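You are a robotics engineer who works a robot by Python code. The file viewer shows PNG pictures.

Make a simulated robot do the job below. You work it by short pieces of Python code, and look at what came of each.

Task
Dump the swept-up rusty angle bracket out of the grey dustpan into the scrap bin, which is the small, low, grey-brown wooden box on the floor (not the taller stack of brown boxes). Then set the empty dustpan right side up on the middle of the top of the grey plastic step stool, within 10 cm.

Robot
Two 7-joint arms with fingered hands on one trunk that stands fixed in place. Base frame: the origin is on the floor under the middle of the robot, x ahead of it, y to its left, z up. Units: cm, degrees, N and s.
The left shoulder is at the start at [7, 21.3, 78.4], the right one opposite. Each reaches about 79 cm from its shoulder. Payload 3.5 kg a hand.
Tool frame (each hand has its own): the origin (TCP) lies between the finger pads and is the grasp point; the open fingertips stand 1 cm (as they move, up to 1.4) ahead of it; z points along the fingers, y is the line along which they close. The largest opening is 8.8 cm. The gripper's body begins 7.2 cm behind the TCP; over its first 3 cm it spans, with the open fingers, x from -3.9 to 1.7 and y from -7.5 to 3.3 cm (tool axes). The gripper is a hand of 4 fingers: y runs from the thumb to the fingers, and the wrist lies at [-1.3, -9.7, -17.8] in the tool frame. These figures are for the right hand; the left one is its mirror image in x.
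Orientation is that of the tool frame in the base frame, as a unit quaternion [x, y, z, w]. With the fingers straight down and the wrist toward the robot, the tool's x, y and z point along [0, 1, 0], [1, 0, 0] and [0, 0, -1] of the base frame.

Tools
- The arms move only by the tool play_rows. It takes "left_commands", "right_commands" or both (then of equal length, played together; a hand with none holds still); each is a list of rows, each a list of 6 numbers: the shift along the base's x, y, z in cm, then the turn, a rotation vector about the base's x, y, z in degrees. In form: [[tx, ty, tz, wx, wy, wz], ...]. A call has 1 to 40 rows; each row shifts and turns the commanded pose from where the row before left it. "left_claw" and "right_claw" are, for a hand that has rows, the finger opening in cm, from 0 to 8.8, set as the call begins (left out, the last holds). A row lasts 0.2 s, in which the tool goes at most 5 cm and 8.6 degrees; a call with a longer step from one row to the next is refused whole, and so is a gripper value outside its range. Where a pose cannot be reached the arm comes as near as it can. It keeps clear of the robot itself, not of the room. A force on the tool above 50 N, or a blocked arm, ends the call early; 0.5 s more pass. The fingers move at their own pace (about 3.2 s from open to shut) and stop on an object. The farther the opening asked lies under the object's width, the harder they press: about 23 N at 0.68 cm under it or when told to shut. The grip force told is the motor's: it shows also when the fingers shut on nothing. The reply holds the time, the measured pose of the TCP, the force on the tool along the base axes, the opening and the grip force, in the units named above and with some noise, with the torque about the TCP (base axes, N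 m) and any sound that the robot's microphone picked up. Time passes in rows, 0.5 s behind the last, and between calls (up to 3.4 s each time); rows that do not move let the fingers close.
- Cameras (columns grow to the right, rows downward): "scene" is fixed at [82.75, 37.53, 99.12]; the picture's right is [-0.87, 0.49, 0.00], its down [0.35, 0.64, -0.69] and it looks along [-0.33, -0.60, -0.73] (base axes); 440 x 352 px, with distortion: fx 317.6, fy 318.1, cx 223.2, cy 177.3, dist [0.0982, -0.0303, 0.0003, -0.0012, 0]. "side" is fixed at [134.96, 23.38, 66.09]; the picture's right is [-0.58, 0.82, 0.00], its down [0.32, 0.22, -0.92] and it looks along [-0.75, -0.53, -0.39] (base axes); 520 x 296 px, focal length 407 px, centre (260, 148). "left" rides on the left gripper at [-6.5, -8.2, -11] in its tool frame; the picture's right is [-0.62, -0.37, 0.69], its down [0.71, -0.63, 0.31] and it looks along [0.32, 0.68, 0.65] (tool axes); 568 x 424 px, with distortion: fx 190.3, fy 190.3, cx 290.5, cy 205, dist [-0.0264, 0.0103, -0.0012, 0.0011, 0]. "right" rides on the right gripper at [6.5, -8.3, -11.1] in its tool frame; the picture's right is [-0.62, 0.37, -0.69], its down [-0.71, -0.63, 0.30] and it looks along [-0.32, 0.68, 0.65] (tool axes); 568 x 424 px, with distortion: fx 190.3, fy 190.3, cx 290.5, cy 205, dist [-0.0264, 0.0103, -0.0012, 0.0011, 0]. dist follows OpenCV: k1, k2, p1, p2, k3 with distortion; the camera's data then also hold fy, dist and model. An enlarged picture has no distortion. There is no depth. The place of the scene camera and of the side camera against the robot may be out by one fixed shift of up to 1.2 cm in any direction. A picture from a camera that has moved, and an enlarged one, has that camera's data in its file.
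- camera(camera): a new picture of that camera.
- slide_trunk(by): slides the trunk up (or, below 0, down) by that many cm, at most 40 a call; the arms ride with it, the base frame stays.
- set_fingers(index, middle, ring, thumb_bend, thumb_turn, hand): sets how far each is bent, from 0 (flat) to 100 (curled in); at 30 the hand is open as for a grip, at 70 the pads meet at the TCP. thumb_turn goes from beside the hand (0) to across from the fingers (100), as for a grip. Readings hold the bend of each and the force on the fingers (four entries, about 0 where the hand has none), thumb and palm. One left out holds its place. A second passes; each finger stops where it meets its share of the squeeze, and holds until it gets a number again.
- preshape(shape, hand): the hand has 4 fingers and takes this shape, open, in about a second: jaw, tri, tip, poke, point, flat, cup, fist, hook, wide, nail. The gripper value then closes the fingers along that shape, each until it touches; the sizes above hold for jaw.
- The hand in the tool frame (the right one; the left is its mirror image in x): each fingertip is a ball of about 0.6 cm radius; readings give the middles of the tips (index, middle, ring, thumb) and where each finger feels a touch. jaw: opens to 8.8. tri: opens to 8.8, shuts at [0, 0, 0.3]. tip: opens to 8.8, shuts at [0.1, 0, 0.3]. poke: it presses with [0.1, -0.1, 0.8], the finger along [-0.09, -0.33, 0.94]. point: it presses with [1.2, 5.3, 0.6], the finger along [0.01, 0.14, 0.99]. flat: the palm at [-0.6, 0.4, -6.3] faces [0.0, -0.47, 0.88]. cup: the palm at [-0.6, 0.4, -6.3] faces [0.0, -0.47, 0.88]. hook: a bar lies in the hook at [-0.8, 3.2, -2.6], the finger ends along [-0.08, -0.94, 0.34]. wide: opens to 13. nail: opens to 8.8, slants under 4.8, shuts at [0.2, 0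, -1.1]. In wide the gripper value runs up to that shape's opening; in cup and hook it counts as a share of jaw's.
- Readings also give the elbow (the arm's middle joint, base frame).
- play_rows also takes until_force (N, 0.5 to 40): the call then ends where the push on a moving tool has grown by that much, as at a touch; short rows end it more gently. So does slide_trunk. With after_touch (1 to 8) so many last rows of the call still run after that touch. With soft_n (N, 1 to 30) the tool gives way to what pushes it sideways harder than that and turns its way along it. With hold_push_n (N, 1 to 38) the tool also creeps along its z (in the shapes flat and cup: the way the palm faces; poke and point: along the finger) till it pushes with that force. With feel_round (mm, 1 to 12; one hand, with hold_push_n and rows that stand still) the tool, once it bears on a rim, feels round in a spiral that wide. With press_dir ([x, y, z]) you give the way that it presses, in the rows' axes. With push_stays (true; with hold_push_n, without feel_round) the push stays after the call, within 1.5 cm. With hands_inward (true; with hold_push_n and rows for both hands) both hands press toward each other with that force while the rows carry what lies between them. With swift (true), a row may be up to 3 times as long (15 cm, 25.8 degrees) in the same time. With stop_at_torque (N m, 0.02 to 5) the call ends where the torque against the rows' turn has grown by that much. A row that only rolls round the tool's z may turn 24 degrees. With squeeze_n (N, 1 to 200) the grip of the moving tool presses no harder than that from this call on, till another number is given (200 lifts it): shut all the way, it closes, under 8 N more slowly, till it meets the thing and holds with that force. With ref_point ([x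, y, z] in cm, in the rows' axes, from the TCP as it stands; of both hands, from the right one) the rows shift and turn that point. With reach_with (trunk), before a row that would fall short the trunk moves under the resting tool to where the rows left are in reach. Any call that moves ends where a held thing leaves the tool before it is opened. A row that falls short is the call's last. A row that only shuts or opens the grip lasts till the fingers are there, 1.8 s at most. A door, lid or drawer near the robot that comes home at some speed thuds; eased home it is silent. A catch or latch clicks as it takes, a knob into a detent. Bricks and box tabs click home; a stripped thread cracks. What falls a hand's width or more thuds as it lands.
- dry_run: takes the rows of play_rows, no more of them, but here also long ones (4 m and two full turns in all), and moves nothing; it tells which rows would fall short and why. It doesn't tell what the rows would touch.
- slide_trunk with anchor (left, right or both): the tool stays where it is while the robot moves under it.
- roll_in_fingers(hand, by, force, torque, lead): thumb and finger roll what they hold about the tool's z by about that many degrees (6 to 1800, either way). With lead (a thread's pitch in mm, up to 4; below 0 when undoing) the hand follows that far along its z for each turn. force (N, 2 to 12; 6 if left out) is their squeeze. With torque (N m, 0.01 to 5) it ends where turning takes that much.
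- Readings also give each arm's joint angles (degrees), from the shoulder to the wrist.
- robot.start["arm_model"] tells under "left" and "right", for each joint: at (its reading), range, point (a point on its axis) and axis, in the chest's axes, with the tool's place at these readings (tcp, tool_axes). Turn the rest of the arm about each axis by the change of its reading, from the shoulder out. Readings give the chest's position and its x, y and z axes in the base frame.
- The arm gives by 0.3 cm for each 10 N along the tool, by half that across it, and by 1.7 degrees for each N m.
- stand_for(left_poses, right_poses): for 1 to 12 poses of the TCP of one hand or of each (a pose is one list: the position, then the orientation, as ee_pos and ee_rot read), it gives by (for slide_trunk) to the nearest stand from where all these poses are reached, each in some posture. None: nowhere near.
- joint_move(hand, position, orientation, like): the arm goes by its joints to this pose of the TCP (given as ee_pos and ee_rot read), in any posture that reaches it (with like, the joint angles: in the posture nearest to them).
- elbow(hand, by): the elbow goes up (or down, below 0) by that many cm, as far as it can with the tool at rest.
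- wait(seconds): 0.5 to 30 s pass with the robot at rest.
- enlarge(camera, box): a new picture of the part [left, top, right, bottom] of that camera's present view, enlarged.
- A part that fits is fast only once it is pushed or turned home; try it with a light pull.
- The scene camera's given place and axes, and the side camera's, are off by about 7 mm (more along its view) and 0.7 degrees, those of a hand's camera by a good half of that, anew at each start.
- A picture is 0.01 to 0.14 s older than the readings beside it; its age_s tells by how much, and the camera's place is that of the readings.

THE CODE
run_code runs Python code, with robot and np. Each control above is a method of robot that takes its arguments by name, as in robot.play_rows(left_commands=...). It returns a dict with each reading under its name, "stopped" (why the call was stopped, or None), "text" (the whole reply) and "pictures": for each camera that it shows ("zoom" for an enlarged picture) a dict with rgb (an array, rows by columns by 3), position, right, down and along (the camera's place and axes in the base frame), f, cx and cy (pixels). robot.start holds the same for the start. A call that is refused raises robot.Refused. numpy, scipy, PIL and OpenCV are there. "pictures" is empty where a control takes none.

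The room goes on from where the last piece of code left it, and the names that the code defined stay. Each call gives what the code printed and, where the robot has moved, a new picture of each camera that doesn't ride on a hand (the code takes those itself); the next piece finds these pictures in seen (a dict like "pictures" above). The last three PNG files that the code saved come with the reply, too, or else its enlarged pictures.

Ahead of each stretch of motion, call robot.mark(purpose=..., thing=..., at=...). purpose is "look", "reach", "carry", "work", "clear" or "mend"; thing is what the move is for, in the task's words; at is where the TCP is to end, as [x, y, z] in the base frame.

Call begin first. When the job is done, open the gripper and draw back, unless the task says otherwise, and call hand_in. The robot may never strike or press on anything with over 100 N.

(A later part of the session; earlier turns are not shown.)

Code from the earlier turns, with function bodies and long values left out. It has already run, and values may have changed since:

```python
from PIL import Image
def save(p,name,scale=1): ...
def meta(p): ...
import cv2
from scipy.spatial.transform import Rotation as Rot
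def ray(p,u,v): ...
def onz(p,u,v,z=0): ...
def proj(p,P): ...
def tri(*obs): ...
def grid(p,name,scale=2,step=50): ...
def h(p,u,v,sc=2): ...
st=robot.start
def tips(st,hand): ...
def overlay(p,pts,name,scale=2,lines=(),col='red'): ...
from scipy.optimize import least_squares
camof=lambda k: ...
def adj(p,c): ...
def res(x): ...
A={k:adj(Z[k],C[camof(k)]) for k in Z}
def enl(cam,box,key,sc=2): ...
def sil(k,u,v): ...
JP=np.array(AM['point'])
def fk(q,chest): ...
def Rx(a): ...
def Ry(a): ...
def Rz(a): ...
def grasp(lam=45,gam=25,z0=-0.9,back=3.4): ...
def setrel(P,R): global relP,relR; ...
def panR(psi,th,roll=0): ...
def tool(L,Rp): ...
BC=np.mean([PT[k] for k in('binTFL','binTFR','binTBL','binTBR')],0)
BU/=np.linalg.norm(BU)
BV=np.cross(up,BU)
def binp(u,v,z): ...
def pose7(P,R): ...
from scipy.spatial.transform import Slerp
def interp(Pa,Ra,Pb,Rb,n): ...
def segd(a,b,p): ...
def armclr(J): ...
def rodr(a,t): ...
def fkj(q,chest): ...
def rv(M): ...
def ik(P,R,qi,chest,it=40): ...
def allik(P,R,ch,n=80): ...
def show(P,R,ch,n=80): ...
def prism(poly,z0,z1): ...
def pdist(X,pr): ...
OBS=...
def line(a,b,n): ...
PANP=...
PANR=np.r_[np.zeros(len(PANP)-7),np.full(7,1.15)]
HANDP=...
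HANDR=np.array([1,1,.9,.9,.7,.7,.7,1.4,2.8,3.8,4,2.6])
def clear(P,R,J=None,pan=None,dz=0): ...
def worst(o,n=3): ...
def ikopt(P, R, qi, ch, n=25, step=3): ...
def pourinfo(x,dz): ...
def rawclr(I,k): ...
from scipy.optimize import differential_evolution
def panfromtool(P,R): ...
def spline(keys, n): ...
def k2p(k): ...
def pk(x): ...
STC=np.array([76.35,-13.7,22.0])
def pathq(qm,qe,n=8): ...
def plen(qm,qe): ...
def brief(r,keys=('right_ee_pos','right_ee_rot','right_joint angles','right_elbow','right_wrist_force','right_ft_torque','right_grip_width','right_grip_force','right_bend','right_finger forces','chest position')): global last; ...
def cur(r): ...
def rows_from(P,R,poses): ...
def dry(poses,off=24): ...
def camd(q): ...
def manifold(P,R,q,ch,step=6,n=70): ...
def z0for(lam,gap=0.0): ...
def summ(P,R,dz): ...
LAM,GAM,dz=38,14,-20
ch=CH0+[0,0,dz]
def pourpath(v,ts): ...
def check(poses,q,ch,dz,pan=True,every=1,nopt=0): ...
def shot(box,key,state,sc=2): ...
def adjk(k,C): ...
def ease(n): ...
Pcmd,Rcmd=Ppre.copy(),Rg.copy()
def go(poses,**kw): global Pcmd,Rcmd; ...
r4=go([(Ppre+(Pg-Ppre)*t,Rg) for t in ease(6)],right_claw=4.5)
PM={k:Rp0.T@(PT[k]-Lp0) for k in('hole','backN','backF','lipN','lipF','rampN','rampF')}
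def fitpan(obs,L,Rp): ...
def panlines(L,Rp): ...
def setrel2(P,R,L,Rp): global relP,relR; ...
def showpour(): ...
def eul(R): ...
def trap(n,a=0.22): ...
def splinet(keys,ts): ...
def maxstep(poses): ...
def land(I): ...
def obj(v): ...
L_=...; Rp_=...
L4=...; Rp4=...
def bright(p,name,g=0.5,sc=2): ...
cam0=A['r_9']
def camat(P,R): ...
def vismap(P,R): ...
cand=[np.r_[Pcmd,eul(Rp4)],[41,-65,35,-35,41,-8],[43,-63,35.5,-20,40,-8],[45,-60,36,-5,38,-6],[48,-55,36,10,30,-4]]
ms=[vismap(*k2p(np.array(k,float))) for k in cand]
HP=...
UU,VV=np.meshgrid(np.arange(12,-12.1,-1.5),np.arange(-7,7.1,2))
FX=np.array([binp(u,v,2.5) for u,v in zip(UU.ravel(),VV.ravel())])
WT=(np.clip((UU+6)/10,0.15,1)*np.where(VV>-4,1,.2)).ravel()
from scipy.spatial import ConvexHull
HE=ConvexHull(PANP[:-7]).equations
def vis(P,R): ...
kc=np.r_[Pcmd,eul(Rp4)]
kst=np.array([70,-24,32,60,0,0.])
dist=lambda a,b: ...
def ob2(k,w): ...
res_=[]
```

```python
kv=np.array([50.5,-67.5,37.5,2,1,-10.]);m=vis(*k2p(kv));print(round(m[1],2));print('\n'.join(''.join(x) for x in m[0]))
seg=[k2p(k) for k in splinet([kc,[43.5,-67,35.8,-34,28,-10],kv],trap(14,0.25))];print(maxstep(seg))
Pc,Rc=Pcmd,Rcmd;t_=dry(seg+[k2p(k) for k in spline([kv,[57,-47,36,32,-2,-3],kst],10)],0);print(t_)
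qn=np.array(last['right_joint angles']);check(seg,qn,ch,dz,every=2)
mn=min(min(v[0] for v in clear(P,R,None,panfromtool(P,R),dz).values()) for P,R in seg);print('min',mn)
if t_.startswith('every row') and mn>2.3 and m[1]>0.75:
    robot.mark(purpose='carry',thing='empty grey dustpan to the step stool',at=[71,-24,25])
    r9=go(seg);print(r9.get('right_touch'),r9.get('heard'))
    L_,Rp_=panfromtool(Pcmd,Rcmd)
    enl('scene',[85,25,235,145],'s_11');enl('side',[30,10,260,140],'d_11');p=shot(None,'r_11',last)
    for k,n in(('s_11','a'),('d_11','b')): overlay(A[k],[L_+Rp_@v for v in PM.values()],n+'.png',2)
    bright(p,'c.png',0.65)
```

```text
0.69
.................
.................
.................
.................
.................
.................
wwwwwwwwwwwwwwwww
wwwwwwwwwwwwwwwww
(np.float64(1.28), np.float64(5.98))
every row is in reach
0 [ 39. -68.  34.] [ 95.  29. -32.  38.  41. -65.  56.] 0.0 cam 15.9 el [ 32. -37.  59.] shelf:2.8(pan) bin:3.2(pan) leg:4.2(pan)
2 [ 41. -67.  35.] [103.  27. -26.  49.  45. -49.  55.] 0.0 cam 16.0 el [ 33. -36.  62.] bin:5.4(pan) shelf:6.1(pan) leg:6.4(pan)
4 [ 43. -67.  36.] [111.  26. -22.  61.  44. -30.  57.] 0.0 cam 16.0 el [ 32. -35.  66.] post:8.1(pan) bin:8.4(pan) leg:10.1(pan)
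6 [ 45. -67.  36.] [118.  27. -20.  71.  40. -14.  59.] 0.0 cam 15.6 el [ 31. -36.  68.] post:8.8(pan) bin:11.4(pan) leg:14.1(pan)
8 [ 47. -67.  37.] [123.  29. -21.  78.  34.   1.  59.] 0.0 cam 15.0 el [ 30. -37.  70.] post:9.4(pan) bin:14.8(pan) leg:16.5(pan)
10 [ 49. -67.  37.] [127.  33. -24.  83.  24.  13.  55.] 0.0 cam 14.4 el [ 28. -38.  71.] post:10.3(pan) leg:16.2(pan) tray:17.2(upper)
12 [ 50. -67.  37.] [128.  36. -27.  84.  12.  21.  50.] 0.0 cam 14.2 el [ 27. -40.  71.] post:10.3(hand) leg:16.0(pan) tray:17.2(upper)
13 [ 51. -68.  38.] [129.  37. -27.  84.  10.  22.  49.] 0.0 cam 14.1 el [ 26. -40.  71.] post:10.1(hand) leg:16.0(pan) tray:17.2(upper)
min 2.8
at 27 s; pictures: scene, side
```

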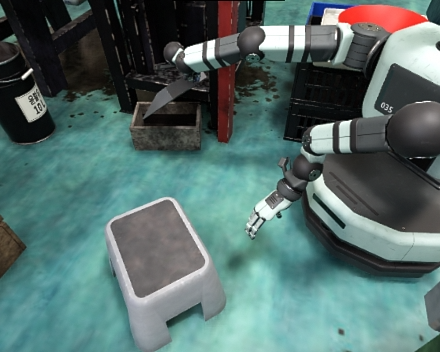

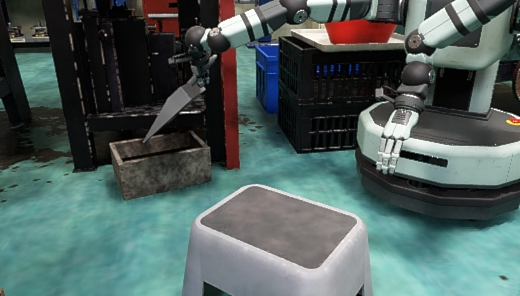

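```python
kv=np.array([50.5,-68,37.5,2,1,-10.])
seg=[k2p(k) for k in splinet([kc,[43.5,-67.7,35.8,-34,28,-10],kv],trap(14,0.25))]
t_=dry(seg,0);mn=min(min(v[0] for v in clear(P,R,None,panfromtool(P,R),dz).values()) for P,R in seg);print(t_,mn)
if t_.startswith('every row') and mn>2.3:
    robot.mark(purpose='carry',thing='empty grey dustpan to the step stool',at=[71,-24,25])
    r9=go(seg);print(r9.get('right_touch'),r9.get('heard'))
    L_,Rp_=panfromtool(Pcmd,Rcmd)
    enl('scene',[75,15,225,135],'s_11');enl('side',[30,10,260,140],'d_11');p=shot(None,'r_11',last)
    for k,n in(('s_11','a'),('d_11','b')): overlay(A[k],[L_+Rp_@v for v in PM.values()],n+'.png',2)
    bright(p,'c.png',0.65)
```

```text
every row is in reach 2.8
t 30.0 stopped: None
   right_ee_pos [50.46, -67.99, 37.66]
   right_ee_rot [0.952, 0.063, 0.28, 0.107]
   right_joint angles [129.7, 37.2, -28.3, 83.4, 9.6, 21.3, 47.8]
   right_elbow [26.01, -40.22, 71.19]
   right_wrist_force [-0.4, -0.3, -2.9]
   right_ft_torque [-0.01, 0.23, 0.01]
   right_grip_width 0.43
   right_grip_force 23.0
   right_bend [72.0, 73.0, 73.0, 68.0, 100.0]
   right_finger forces [18.0, 0.1, 1.6, 0.1, 16.6, 5.3]
   chest position [0.21, -0.19, 58.43]
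[[0.51, 0.33, -0.48], None, [-2.61, 1.7, -6.0], [0.22, -1.22, -2.38]] None
at 30 s; pictures: scene, side, a.png, b.png, c.png
```

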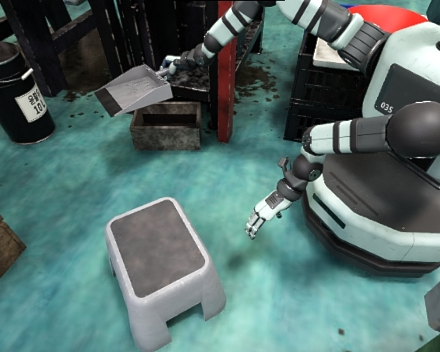

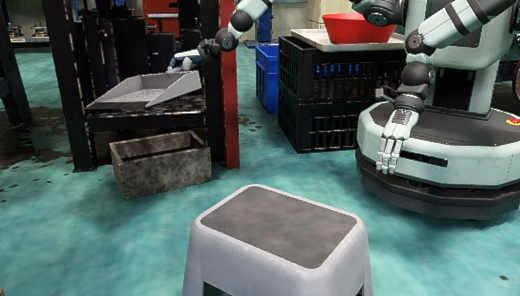

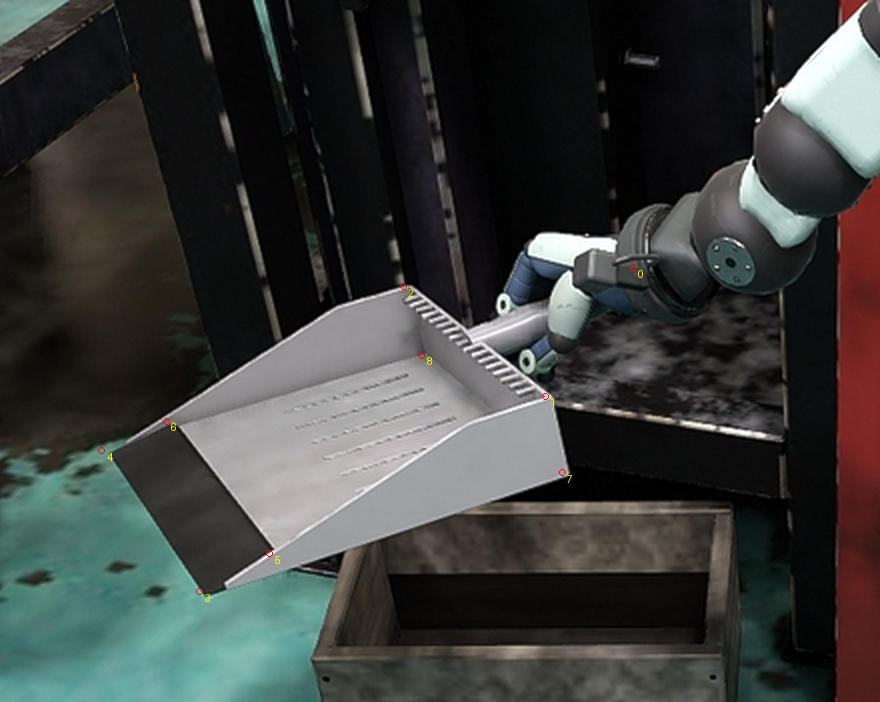

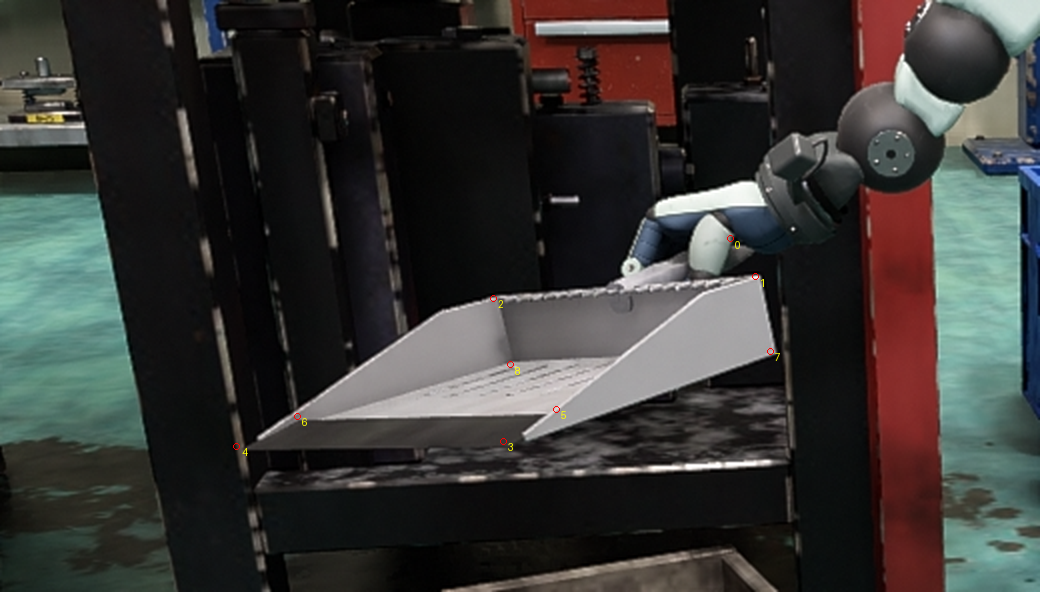

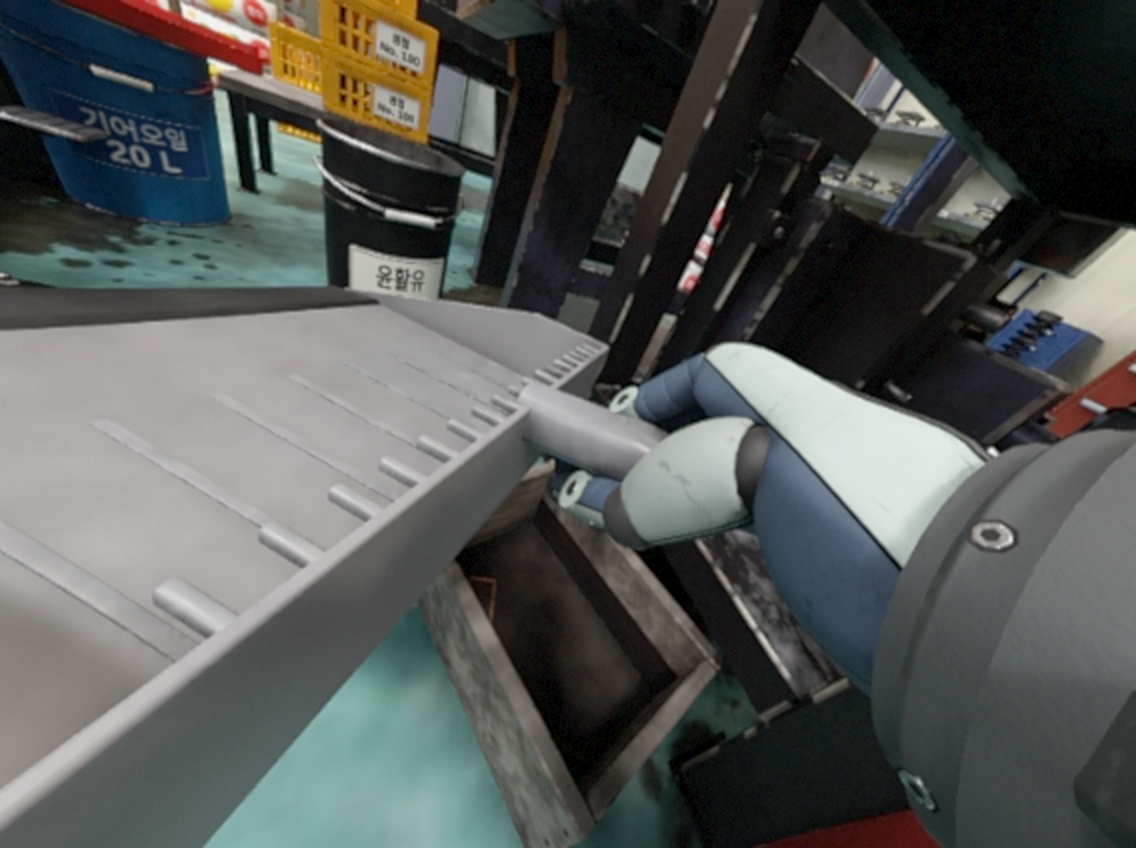

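```python
p=shot([195,240,335,345],'r_12',last);bright(p,'a.png',0.5)
X=onz(*h(A['r_11'],494,581),z=4.3);print('bracket corner',X.round(1),'uv',((X-BC)@BU).round(1),((X-BC)@BV).round(1))
L5,Rp5=fitpan([('s_11','backN',552,396),('s_11','backNb',569,475),('s_11','backF',409,286),('s_11','lipN',204,596),('s_11','lipF',110,454),('d_11','backN',759,277),('d_11','backNb',775,353),('d_11','lipN',512,447),('d_11','lipF',247,450),('r_11','backF',607,346)],L_,Rp_)
setrel2(Pcmd,Rcmd,L5,Rp5)
print('TCP in pan frame',relP.round(2));print(relR.round(2))
for nm,tp in(('now',last['right_fingertips']),('4.5',r4['right_fingertips']),('8.8',st['right_fingertips'])): print(nm,(relP+np.array(tp)@relR.T).round(1).tolist())
qn=np.array(last['right_joint angles']);kc=np.r_[Pcmd,eul(Rp5)];Pc,Rc=Pcmd,Rcmd
for psi in(40,55,70):
    Rp=panR(psi,0);P,R=tool(STC+12*Rp[:,0],Rp)
    kk=[kc,np.r_[59,-44,36,psi*.6,0,-4],np.r_[P+[-1,-2.5,6],psi-2,0,0],np.r_[P+[0,0,2],psi,0,0]]
    seg=[k2p(k) for k in spline(kk,14)]+[(P,R)];print(psi,dry(seg,0));check(seg,qn,ch,dz,every=4)
```

```text
bracket corner [ 54.9 -81.6   4.3] uv 6.9 2.6
fit L [ 74.01 -66.11  35.1 ] psi,th,roll [ 1.9  2.  -9.7] max res 0.16
TCP in pan frame [-23.63  -0.83   1.76]
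[[ 0.82  0.01  0.57]
 [ 0.24 -0.92 -0.32]
 [ 0.52  0.4  -0.75]]
now [[-23.2, -1.0, 2.0], [-24.3, -0.9, 1.3], [-25.6, -1.0, 0.6], [-23.6, -0.4, 1.5]]
4.5 [[-23.0, -3.3, 2.9], [-24.1, -3.7, 2.1], [-25.5, -4.0, 1.8], [-23.5, 1.6, 0.5]]
8.8 [[-23.0, -5.3, 3.9], [-24.1, -5.8, 3.1], [-25.4, -5.9, 2.6], [-23.6, 3.8, -0.2]]
40 every row is in reach
0 [ 52. -65.  37.] [129.  35. -26.  88.  10.  26.  48.] 0.0 cam 13.9 el [ 27. -39.  72.] post:11.9(hand) tray:17.2(upper) leg:18.3(pan)
4 [ 57. -51.  37.] [128.  24. -15. 101.  16.  40.  51.] 0.0 cam 13.0 el [ 30. -34.  73.] stoolT:14.0(pan) tray:17.2(upper) post:21.2(pan)
8 [ 62. -37.  35.] [120.  12.   2. 100.  31.  45.  59.] 0.0 cam 12.3 el [ 33. -28.  70.] stoolT:10.7(pan) left:14.1(fore) tray:17.2(upper)
12 [ 67. -24.  29.] [104.   0.  12.  83.  38.  43.  59.] 0.0 cam 12.4 el [ 36. -21.  63.] left:4.0(fore) stoolT:4.8(hand) stoolB:14.9(hand)
14 [ 68. -22.  24.] [94. -3. 11. 71. 36. 43. 58.] 0.0 cam 12.5 el [ 37. -20.  58.] stoolT:-0.7(hand) left:1.9(fore) stoolB:9.4(hand)
55 every row is in reach
0 [ 51. -65.  37.] [130.  35. -27.  89.   8.  27.  46.] 0.0 cam 14.0 el [ 27. -39.  72.] post:11.4(hand) tray:17.2(upper) leg:18.0(pan)
4 [ 56. -51.  37.] [129.  26. -22. 102.   1.  41.  39.] 0.0 cam 13.5 el [ 29. -35.  73.] stoolT:13.9(pan) tray:17.2(upper) post:19.0(fore)
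8 [ 62. -38.  35.] [121.  16. -10.  99.  -0.  46.  36.] 0.0 cam 13.4 el [ 33. -30.  71.] stoolT:10.6(pan) tray:17.2(upper) left:18.2(pan)
12 [ 70. -26.  29.] [105.   6.  -1.  79.   0.  43.  34.] 0.0 cam 13.7 el [ 36. -25.  63.] stoolT:4.9(hand) left:11.0(pan) stoolB:15.0(hand)
14 [ 70. -24.  24.] [94.  5.  0. 67.  1. 42. 34.] 0.0 cam 13.7 el [ 36. -24.  58.] stoolT:-0.7(hand) stoolB:9.4(hand) left:9.7(fore)
70 every row is in reach
0 [ 51. -64.  37.] [131.  35. -29.  89.   5.  27.  45.] 0.0 cam 14.0 el [ 26. -40.  72.] post:11.0(hand) tray:17.2(upper) leg:17.8(pan)
4 [ 56. -51.  37.] [129.  27. -27. 101. -14.  40.  28.] 0.0 cam 14.1 el [ 28. -36.  73.] stoolT:13.8(pan) post:15.7(fore) tray:17.2(upper)
8 [ 63. -38.  35.] [119.  19. -20.  93. -27.  41.  18.] 0.0 cam 14.6 el [ 32. -32.  70.] stoolT:10.6(pan) left:15.1(pan) tray:17.2(upper)
12 [ 72. -27.  29.] [ 98.  12. -10.  61. -27.  31.  20.] 0.0 cam 14.8 el [ 36. -28.  60.] stoolT:5.1(hand) left:10.3(pan) stoolB:15.2(hand)
14 [ 73. -25.  24.] [ 85.  11.  -7.  45. -25.  28.  23.] 0.0 cam 14.7 el [ 36. -27.  53.] stoolT:-0.7(hand) stoolB:9.4(hand) left:10.2(pan)
at 30 s; pictures: scene, side, r_12.png, a.png
```

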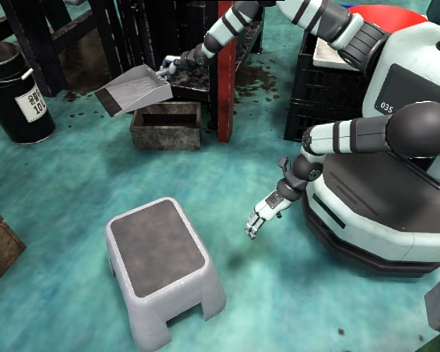

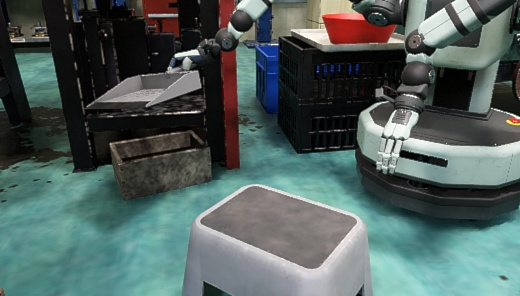

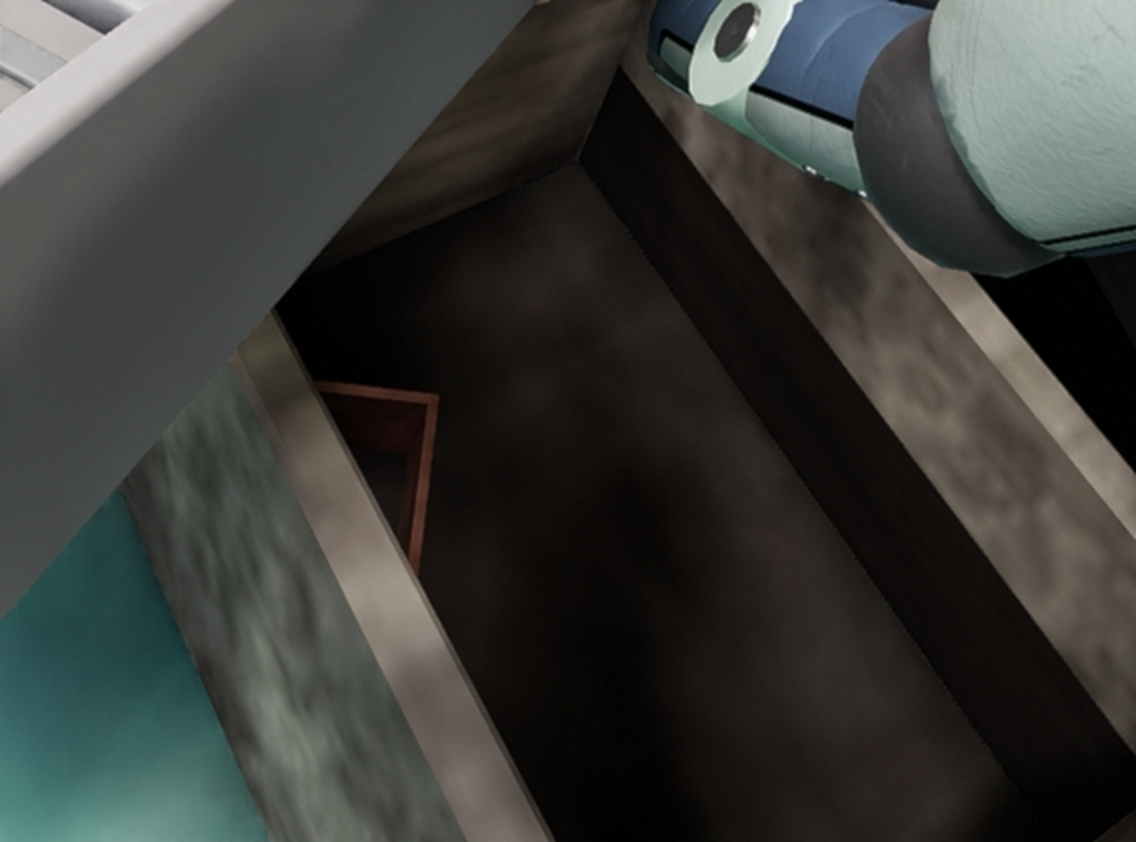

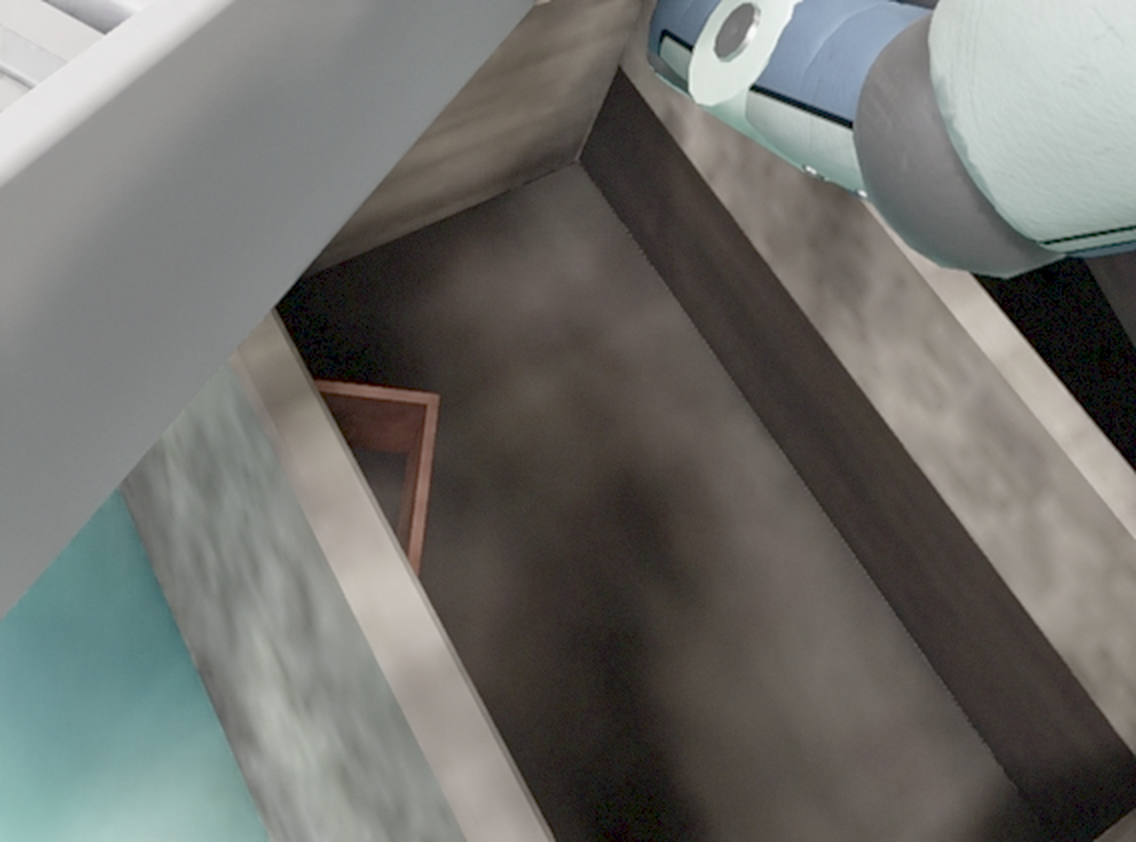

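```python
from scipy.ndimage import map_coordinates,gaussian_filter
def rect(x,e,t,off=0):
    cx,cy,z,w,l,ya=x;p=[(-w-off,t*l),(w+off,t*l),(t*w,-l-off),(t*w,l+off)][e];return np.array([cx,cy,z])+Rz(ya)@[p[0],p[1],0]
x=np.array([76.35,-13.7,22.1,9.4,13,0]);E=[]
for k in('s_st','d_st','l_st','r_st','r_2s'):
    g=gaussian_filter(np.asarray(A[k]['rgb'],float).mean(2),0.8)
    for e in range(4):
        for t in np.linspace(-.65,.65,6):
            px=proj(A[k],[rect(x,e,t,o_) for o_ in np.linspace(-1.6,1.6,65)]);v=map_coordinates(g,px[:,::-1].T,order=1);i=np.gradient(v).argmax();E.append((k,e,px[i]))
def fr(x):
    o=[]
    for k,e,px in E:
        a,b=proj(A[k],[rect(x,e,-1),rect(x,e,1)]);d_=(b-a)/np.linalg.norm(b-a);w=px-a;o.append(d_[0]*w[1]-d_[1]*w[0])
    return o
s_=least_squares(fr,x,loss='soft_l1');print('stool',s_.x.round(2),np.median(np.abs(s_.fun)).round(2))
STC=s_.x[:3].copy();PSI=66
Rp=panR(PSI,1.7);Lt=STC+12.3*panR(PSI,0)[:,0];Pt,Rt=tool(Lt,Rp)
kk=[kc,np.r_[61,-43,35.5,40,1.7,-4],np.r_[Pt+[-1,-2,5.5],PSI-2,1.7,0],np.r_[Pt+[0,0,1.8],PSI,1.7,0]]
seg=[k2p(k) for k in splinet(kk,trap(20,0.28))];print(maxstep(seg));t_=dry(seg+[(Pt,Rt)],0);print(t_);check(seg,qn,ch,dz,every=3)
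if t_.startswith('every row') and abs(STC[2]-22.1)<0.6:
    robot.mark(purpose='carry',thing='empty grey dustpan to the step stool',at=Pt.round(1).tolist())
    r10=go(seg);print(r10.get('right_touch'),r10.get('heard'))
    L_,Rp_=panfromtool(Pcmd,Rcmd)
    enl('scene',[75,160,255,304],'s_13');enl('side',[160,135,420,283],'d_13');p=shot(None,'r_13',last)
    for k,n in(('s_13','a'),('d_13','b'),('r_13','c')): overlay(A[k],[L_+Rp_@v for v in PM.values()],n+'.png',2)
```

```text
stool [ 76.42 -13.67  22.13   9.5   12.99   0.4 ] 0.37
(np.float64(3.56), np.float64(4.56))
every row is in reach
0 [ 51. -68.  37.] [129.  37. -27.  83.   9.  22.  48.] 0.0 cam 14.2 el [ 26. -40.  71.] post:10.0(wrist) leg:15.9(pan) tray:17.2(upper)
3 [ 53. -62.  37.] [130.  33. -27.  91.   5.  29.  44.] 0.0 cam 13.9 el [ 27. -39.  72.] post:12.8(fore) tray:17.2(upper) leg:20.2(pan)
6 [ 56. -53.  37.] [129.  27. -24.  98.  -3.  36.  36.] 0.0 cam 13.9 el [ 29. -36.  73.] stoolT:13.8(pan) post:17.0(fore) tray:17.2(upper)
9 [ 60. -45.  36.] [124.  21. -20.  98. -10.  40.  30.] 0.0 cam 14.0 el [ 31. -33.  72.] stoolT:11.2(pan) tray:17.2(upper) stoolB:21.0(pan)
12 [ 65. -36.  34.] [117.  15. -15.  91. -16.  40.  25.] 0.0 cam 14.3 el [ 33. -30.  69.] stoolT:9.3(pan) left:15.4(pan) tray:17.2(upper)
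15 [ 71. -28.  31.] [106.  10. -10.  74. -19.  36.  23.] 0.0 cam 14.5 el [ 36. -27.  64.] stoolT:6.7(pan) left:11.2(pan) stoolB:16.8(pan)
18 [ 72. -25.  27.] [ 95.   7.  -8.  61. -18.  33.  24.] 0.0 cam 14.5 el [ 36. -26.  58.] stoolT:2.3(pan) left:10.2(pan) stoolB:12.4(pan)
19 [ 73. -24.  26.] [ 94.   7.  -8.  59. -18.  33.  24.] 0.0 cam 14.5 el [ 36. -26.  58.] stoolT:1.8(pan) left:10.1(pan) stoolB:11.9(pan)
t 34.4 stopped: None
   right_ee_pos [72.72, -24.24, 26.52]
   right_ee_rot [0.748, 0.57, 0.34, 0.009]
   right_joint angles [95.1, 8.1, -6.3, 60.4, -18.0, 33.0, 22.4]
   right_elbow [36.11, -25.91, 58.27]
   right_wrist_force [0.4, -1.1, -2.9]
   right_ft_torque [-0.28, 0.08, 0.0]
   right_grip_width 0.35
   right_grip_force 23.3
   right_bend [72.0, 73.0, 73.0, 68.0, 100.0]
   right_finger forces [17.7, 0.1, 2.4, 0.0, 20.0, 4.9]
   chest position [0.25, -0.11, 58.43]
[[0.8, 1.64, -3.42], None, [-2.63, 1.69, -5.98], [0.2, -1.29, -2.39]] None
at 34 s; pictures: scene, side, a.png, b.png, c.png
```

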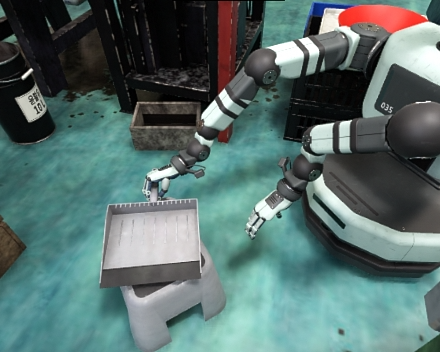

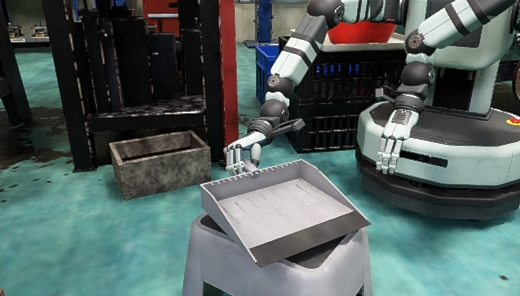

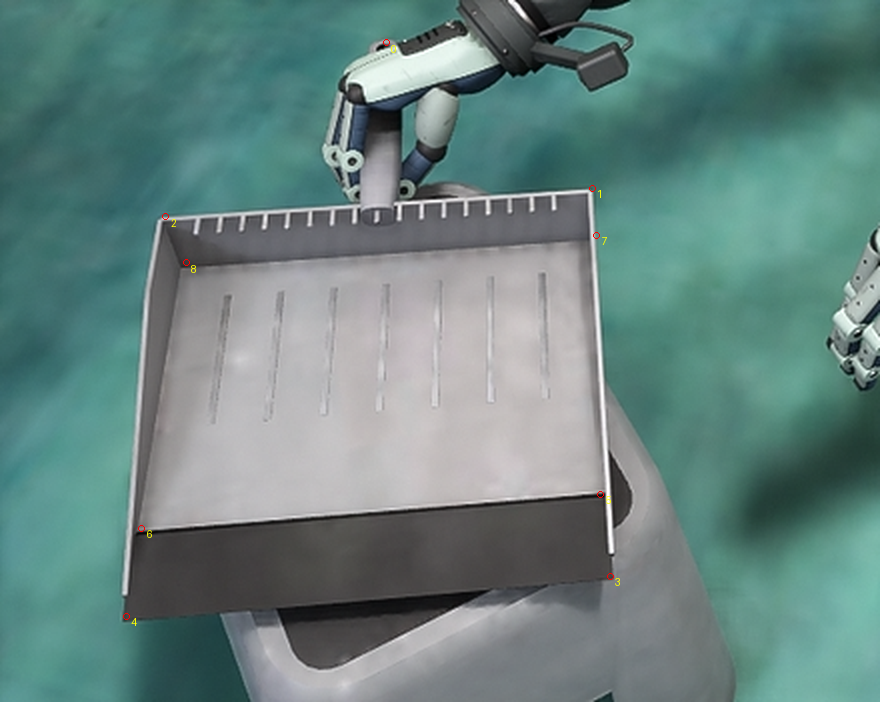

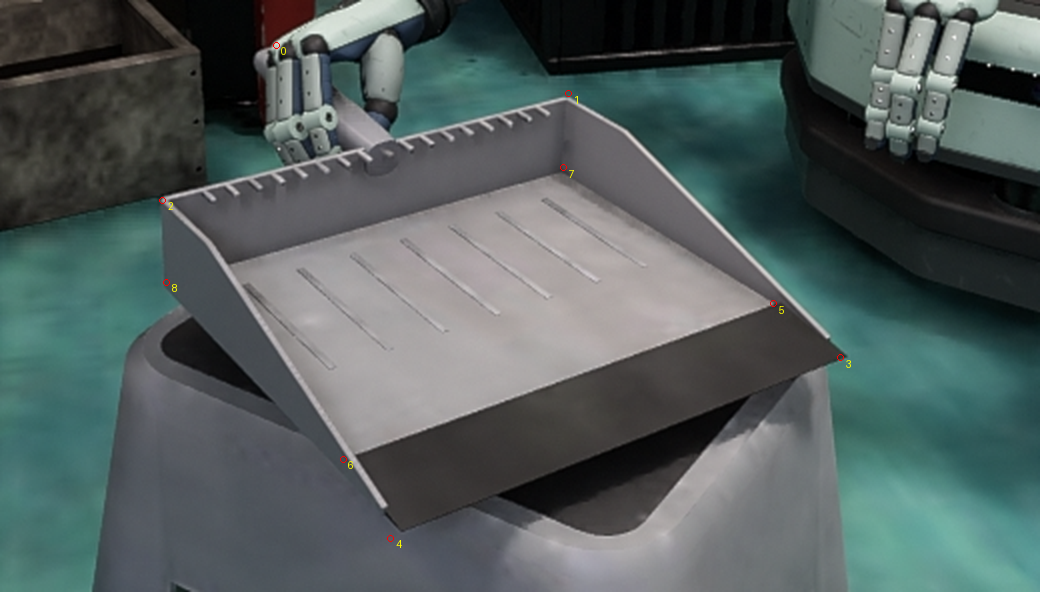

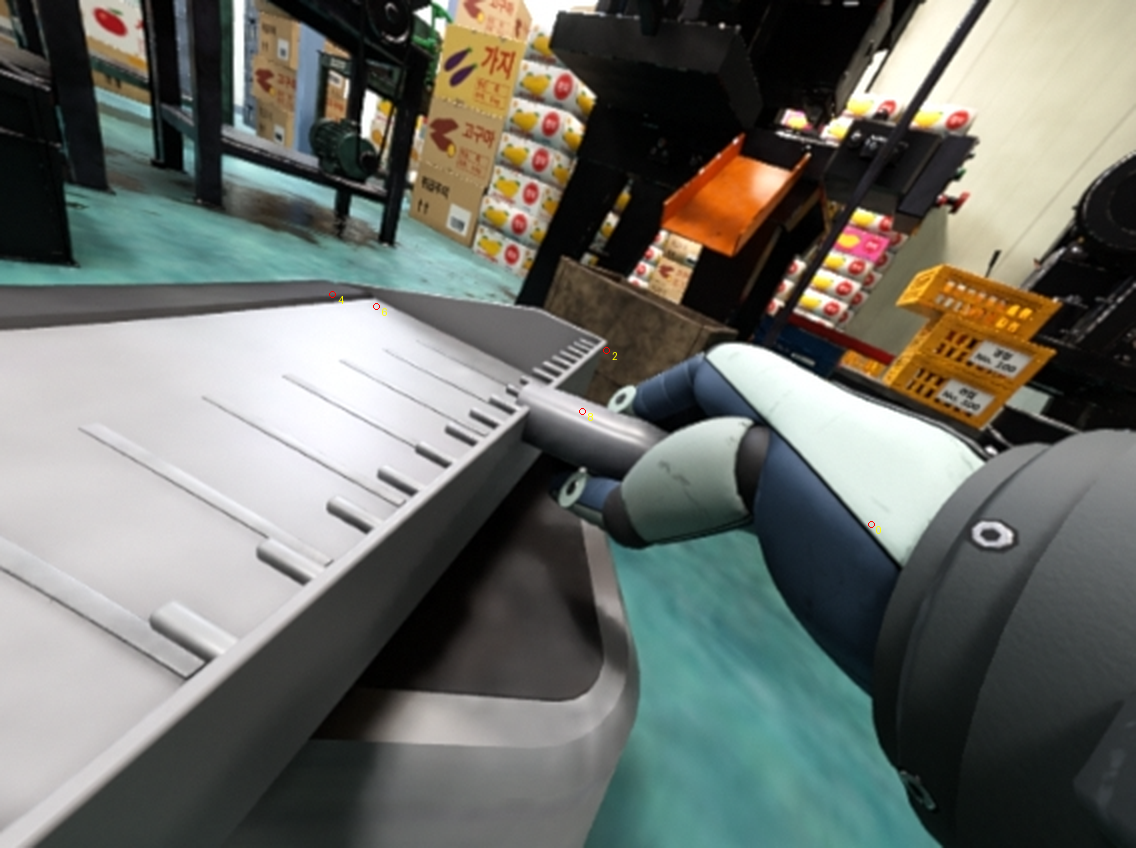

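```python
L6,Rp6=fitpan([('s_13','backN',592,190),('s_13','backF',160,219),('s_13','lipN',613,580),('s_13','lipF',123,622),('d_13','backN',568,97),('d_13','backF',162,198),('d_13','lipN',848,356),('d_13','lipF',401,531),('r_13','backF',606,342)],L_,Rp_)
setrel2(Pcmd,Rcmd,L6,Rp6);e6=eul(Rp6)
Rp=panR(e6[0],1.5,0);Lt=np.r_[L6[:2],STC[2]-0.15];Pt,Rt=tool(Lt,Rp);print(Pt,Pcmd)
for nm,tp in(('now',last['right_fingertips']),('4.5',r4['right_fingertips']),('8.8',st['right_fingertips'])): print(nm,((Pt+np.array(tp)@Rt.T)[:,2]-STC[2]).round(1))
sl=Slerp([0,1],Rot.from_matrix([Rcmd,Rt]))
seg=[(Pcmd+(Pt-Pcmd)*t,sl(t).as_matrix()) for t in ease(7)];seg+=seg[-1:]*2
robot.mark(purpose='carry',thing='empty grey dustpan onto the step stool',at=Pt.round(1).tolist())
r11=go(seg,until_force=4);print(r11.get('right_mean force'),r11.get('heard'),r11.get('right_touch'))
enl('side',[160,135,420,283],'d_14');shot(None,'r_14',last)
```

```text
fit L [81.47 -2.07 24.34] psi,th,roll [66.8  1.   1.1] max res 0.17
[ 72.63370483 -24.29928952  24.23325811] [ 72.5969249  -24.30401397  26.39244264]
now [2.3 1.7 1.  1.9]
4.5 [3.1 2.5 2.1 0.9]
8.8 [4.1 3.4 2.9 0.2]
t 36.5 stopped: None
   right_ee_pos [72.81, -24.21, 24.21]
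   right_ee_rot [0.752, 0.57, 0.33, 0.003]
   right_joint angles [91.4, 8.1, -5.8, 56.2, -17.3, 31.2, 23.1]
   right_elbow [36.14, -25.93, 56.3]
   right_wrist_force [0.1, -0.2, -2.8]
   right_ft_torque [-0.17, 0.09, 0.01]
   right_grip_width 0.35
   right_grip_force 22.9
   right_bend [72.0, 73.0, 73.0, 68.0, 100.0]
   right_finger forces [17.8, 0.0, 2.1, 0.1, 19.1, 4.3]
   chest position [0.25, -0.11, 58.43]
[0.28, -0.25, -2.43] None [[0.79, 1.59, -3.43], None, [-2.56, 1.71, -6.01], [0.06, -1.25, -2.44]]
at 37 s; pictures: scene, side, d_14.png, r_14.png
```

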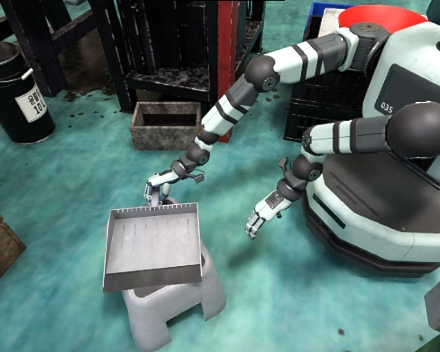

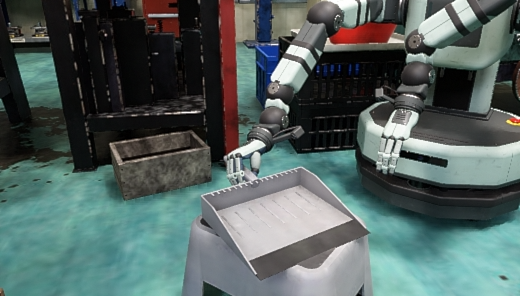

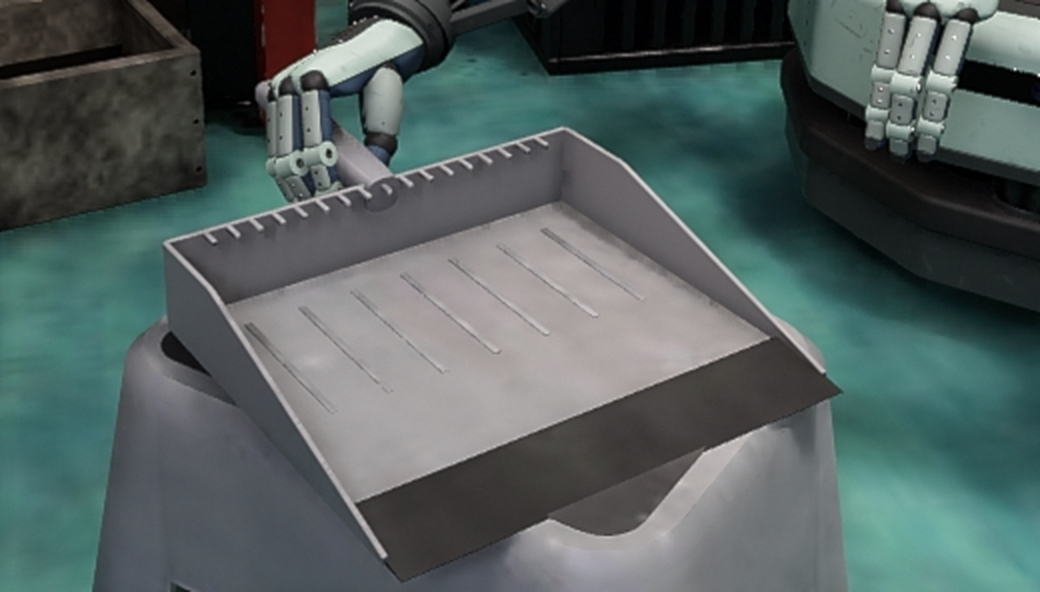

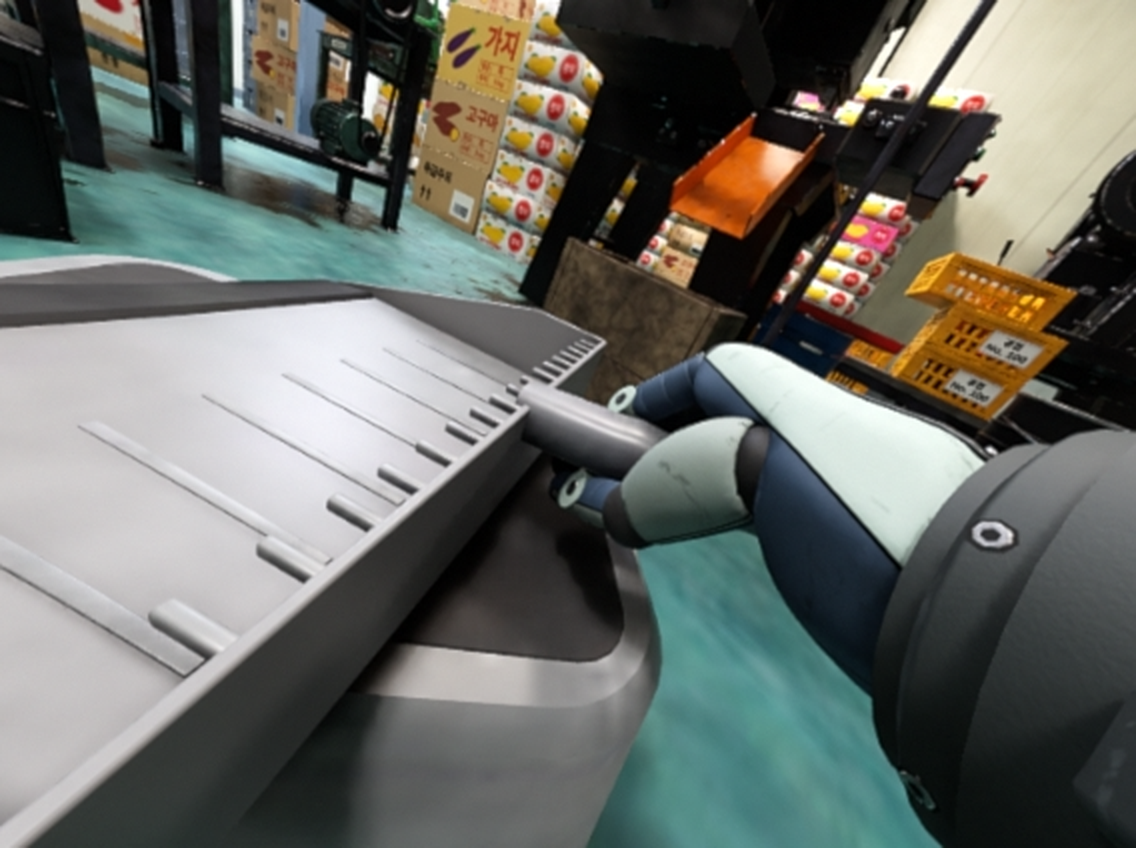

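```python
seg=[(Pcmd+[0,0,-0.1*i],Rcmd) for i in(1,2,3,4)];seg+=seg[-1:]*2
r12=go(seg,until_force=2);print(r12.get('right_mean force'),r12.get('heard'),r12.get('right_touch'))
shot([120,150,380,344],'r_15',last);enl('side',[185,140,385,275],'d_15')
```

```text
t 38.1 stopped: None
   right_ee_pos [72.65, -24.35, 23.81]
   right_ee_rot [0.752, 0.57, 0.332, 0.003]
   right_joint angles [90.7, 8.2, -5.7, 55.4, -17.3, 31.3, 23.2]
   right_elbow [36.34, -25.43, 55.92]
   right_wrist_force [0.1, 0.4, -1.9]
   right_ft_torque [-0.05, 0.0, 0.03]
   right_grip_width 0.36
   right_grip_force 23.2
   right_bend [72.0, 73.0, 73.0, 68.0, 100.0]
   right_finger forces [17.8, 0.1, 2.2, 0.1, 17.8, 3.0]
   chest position [0.24, -0.11, 58.43]
[0.07, -0.24, -1.72] None [[0.87, 1.65, -3.39], None, [-2.48, 1.63, -6.03], [0.17, -1.23, -2.49]]
at 38 s; pictures: scene, side, r_15.png, d_15.png
```

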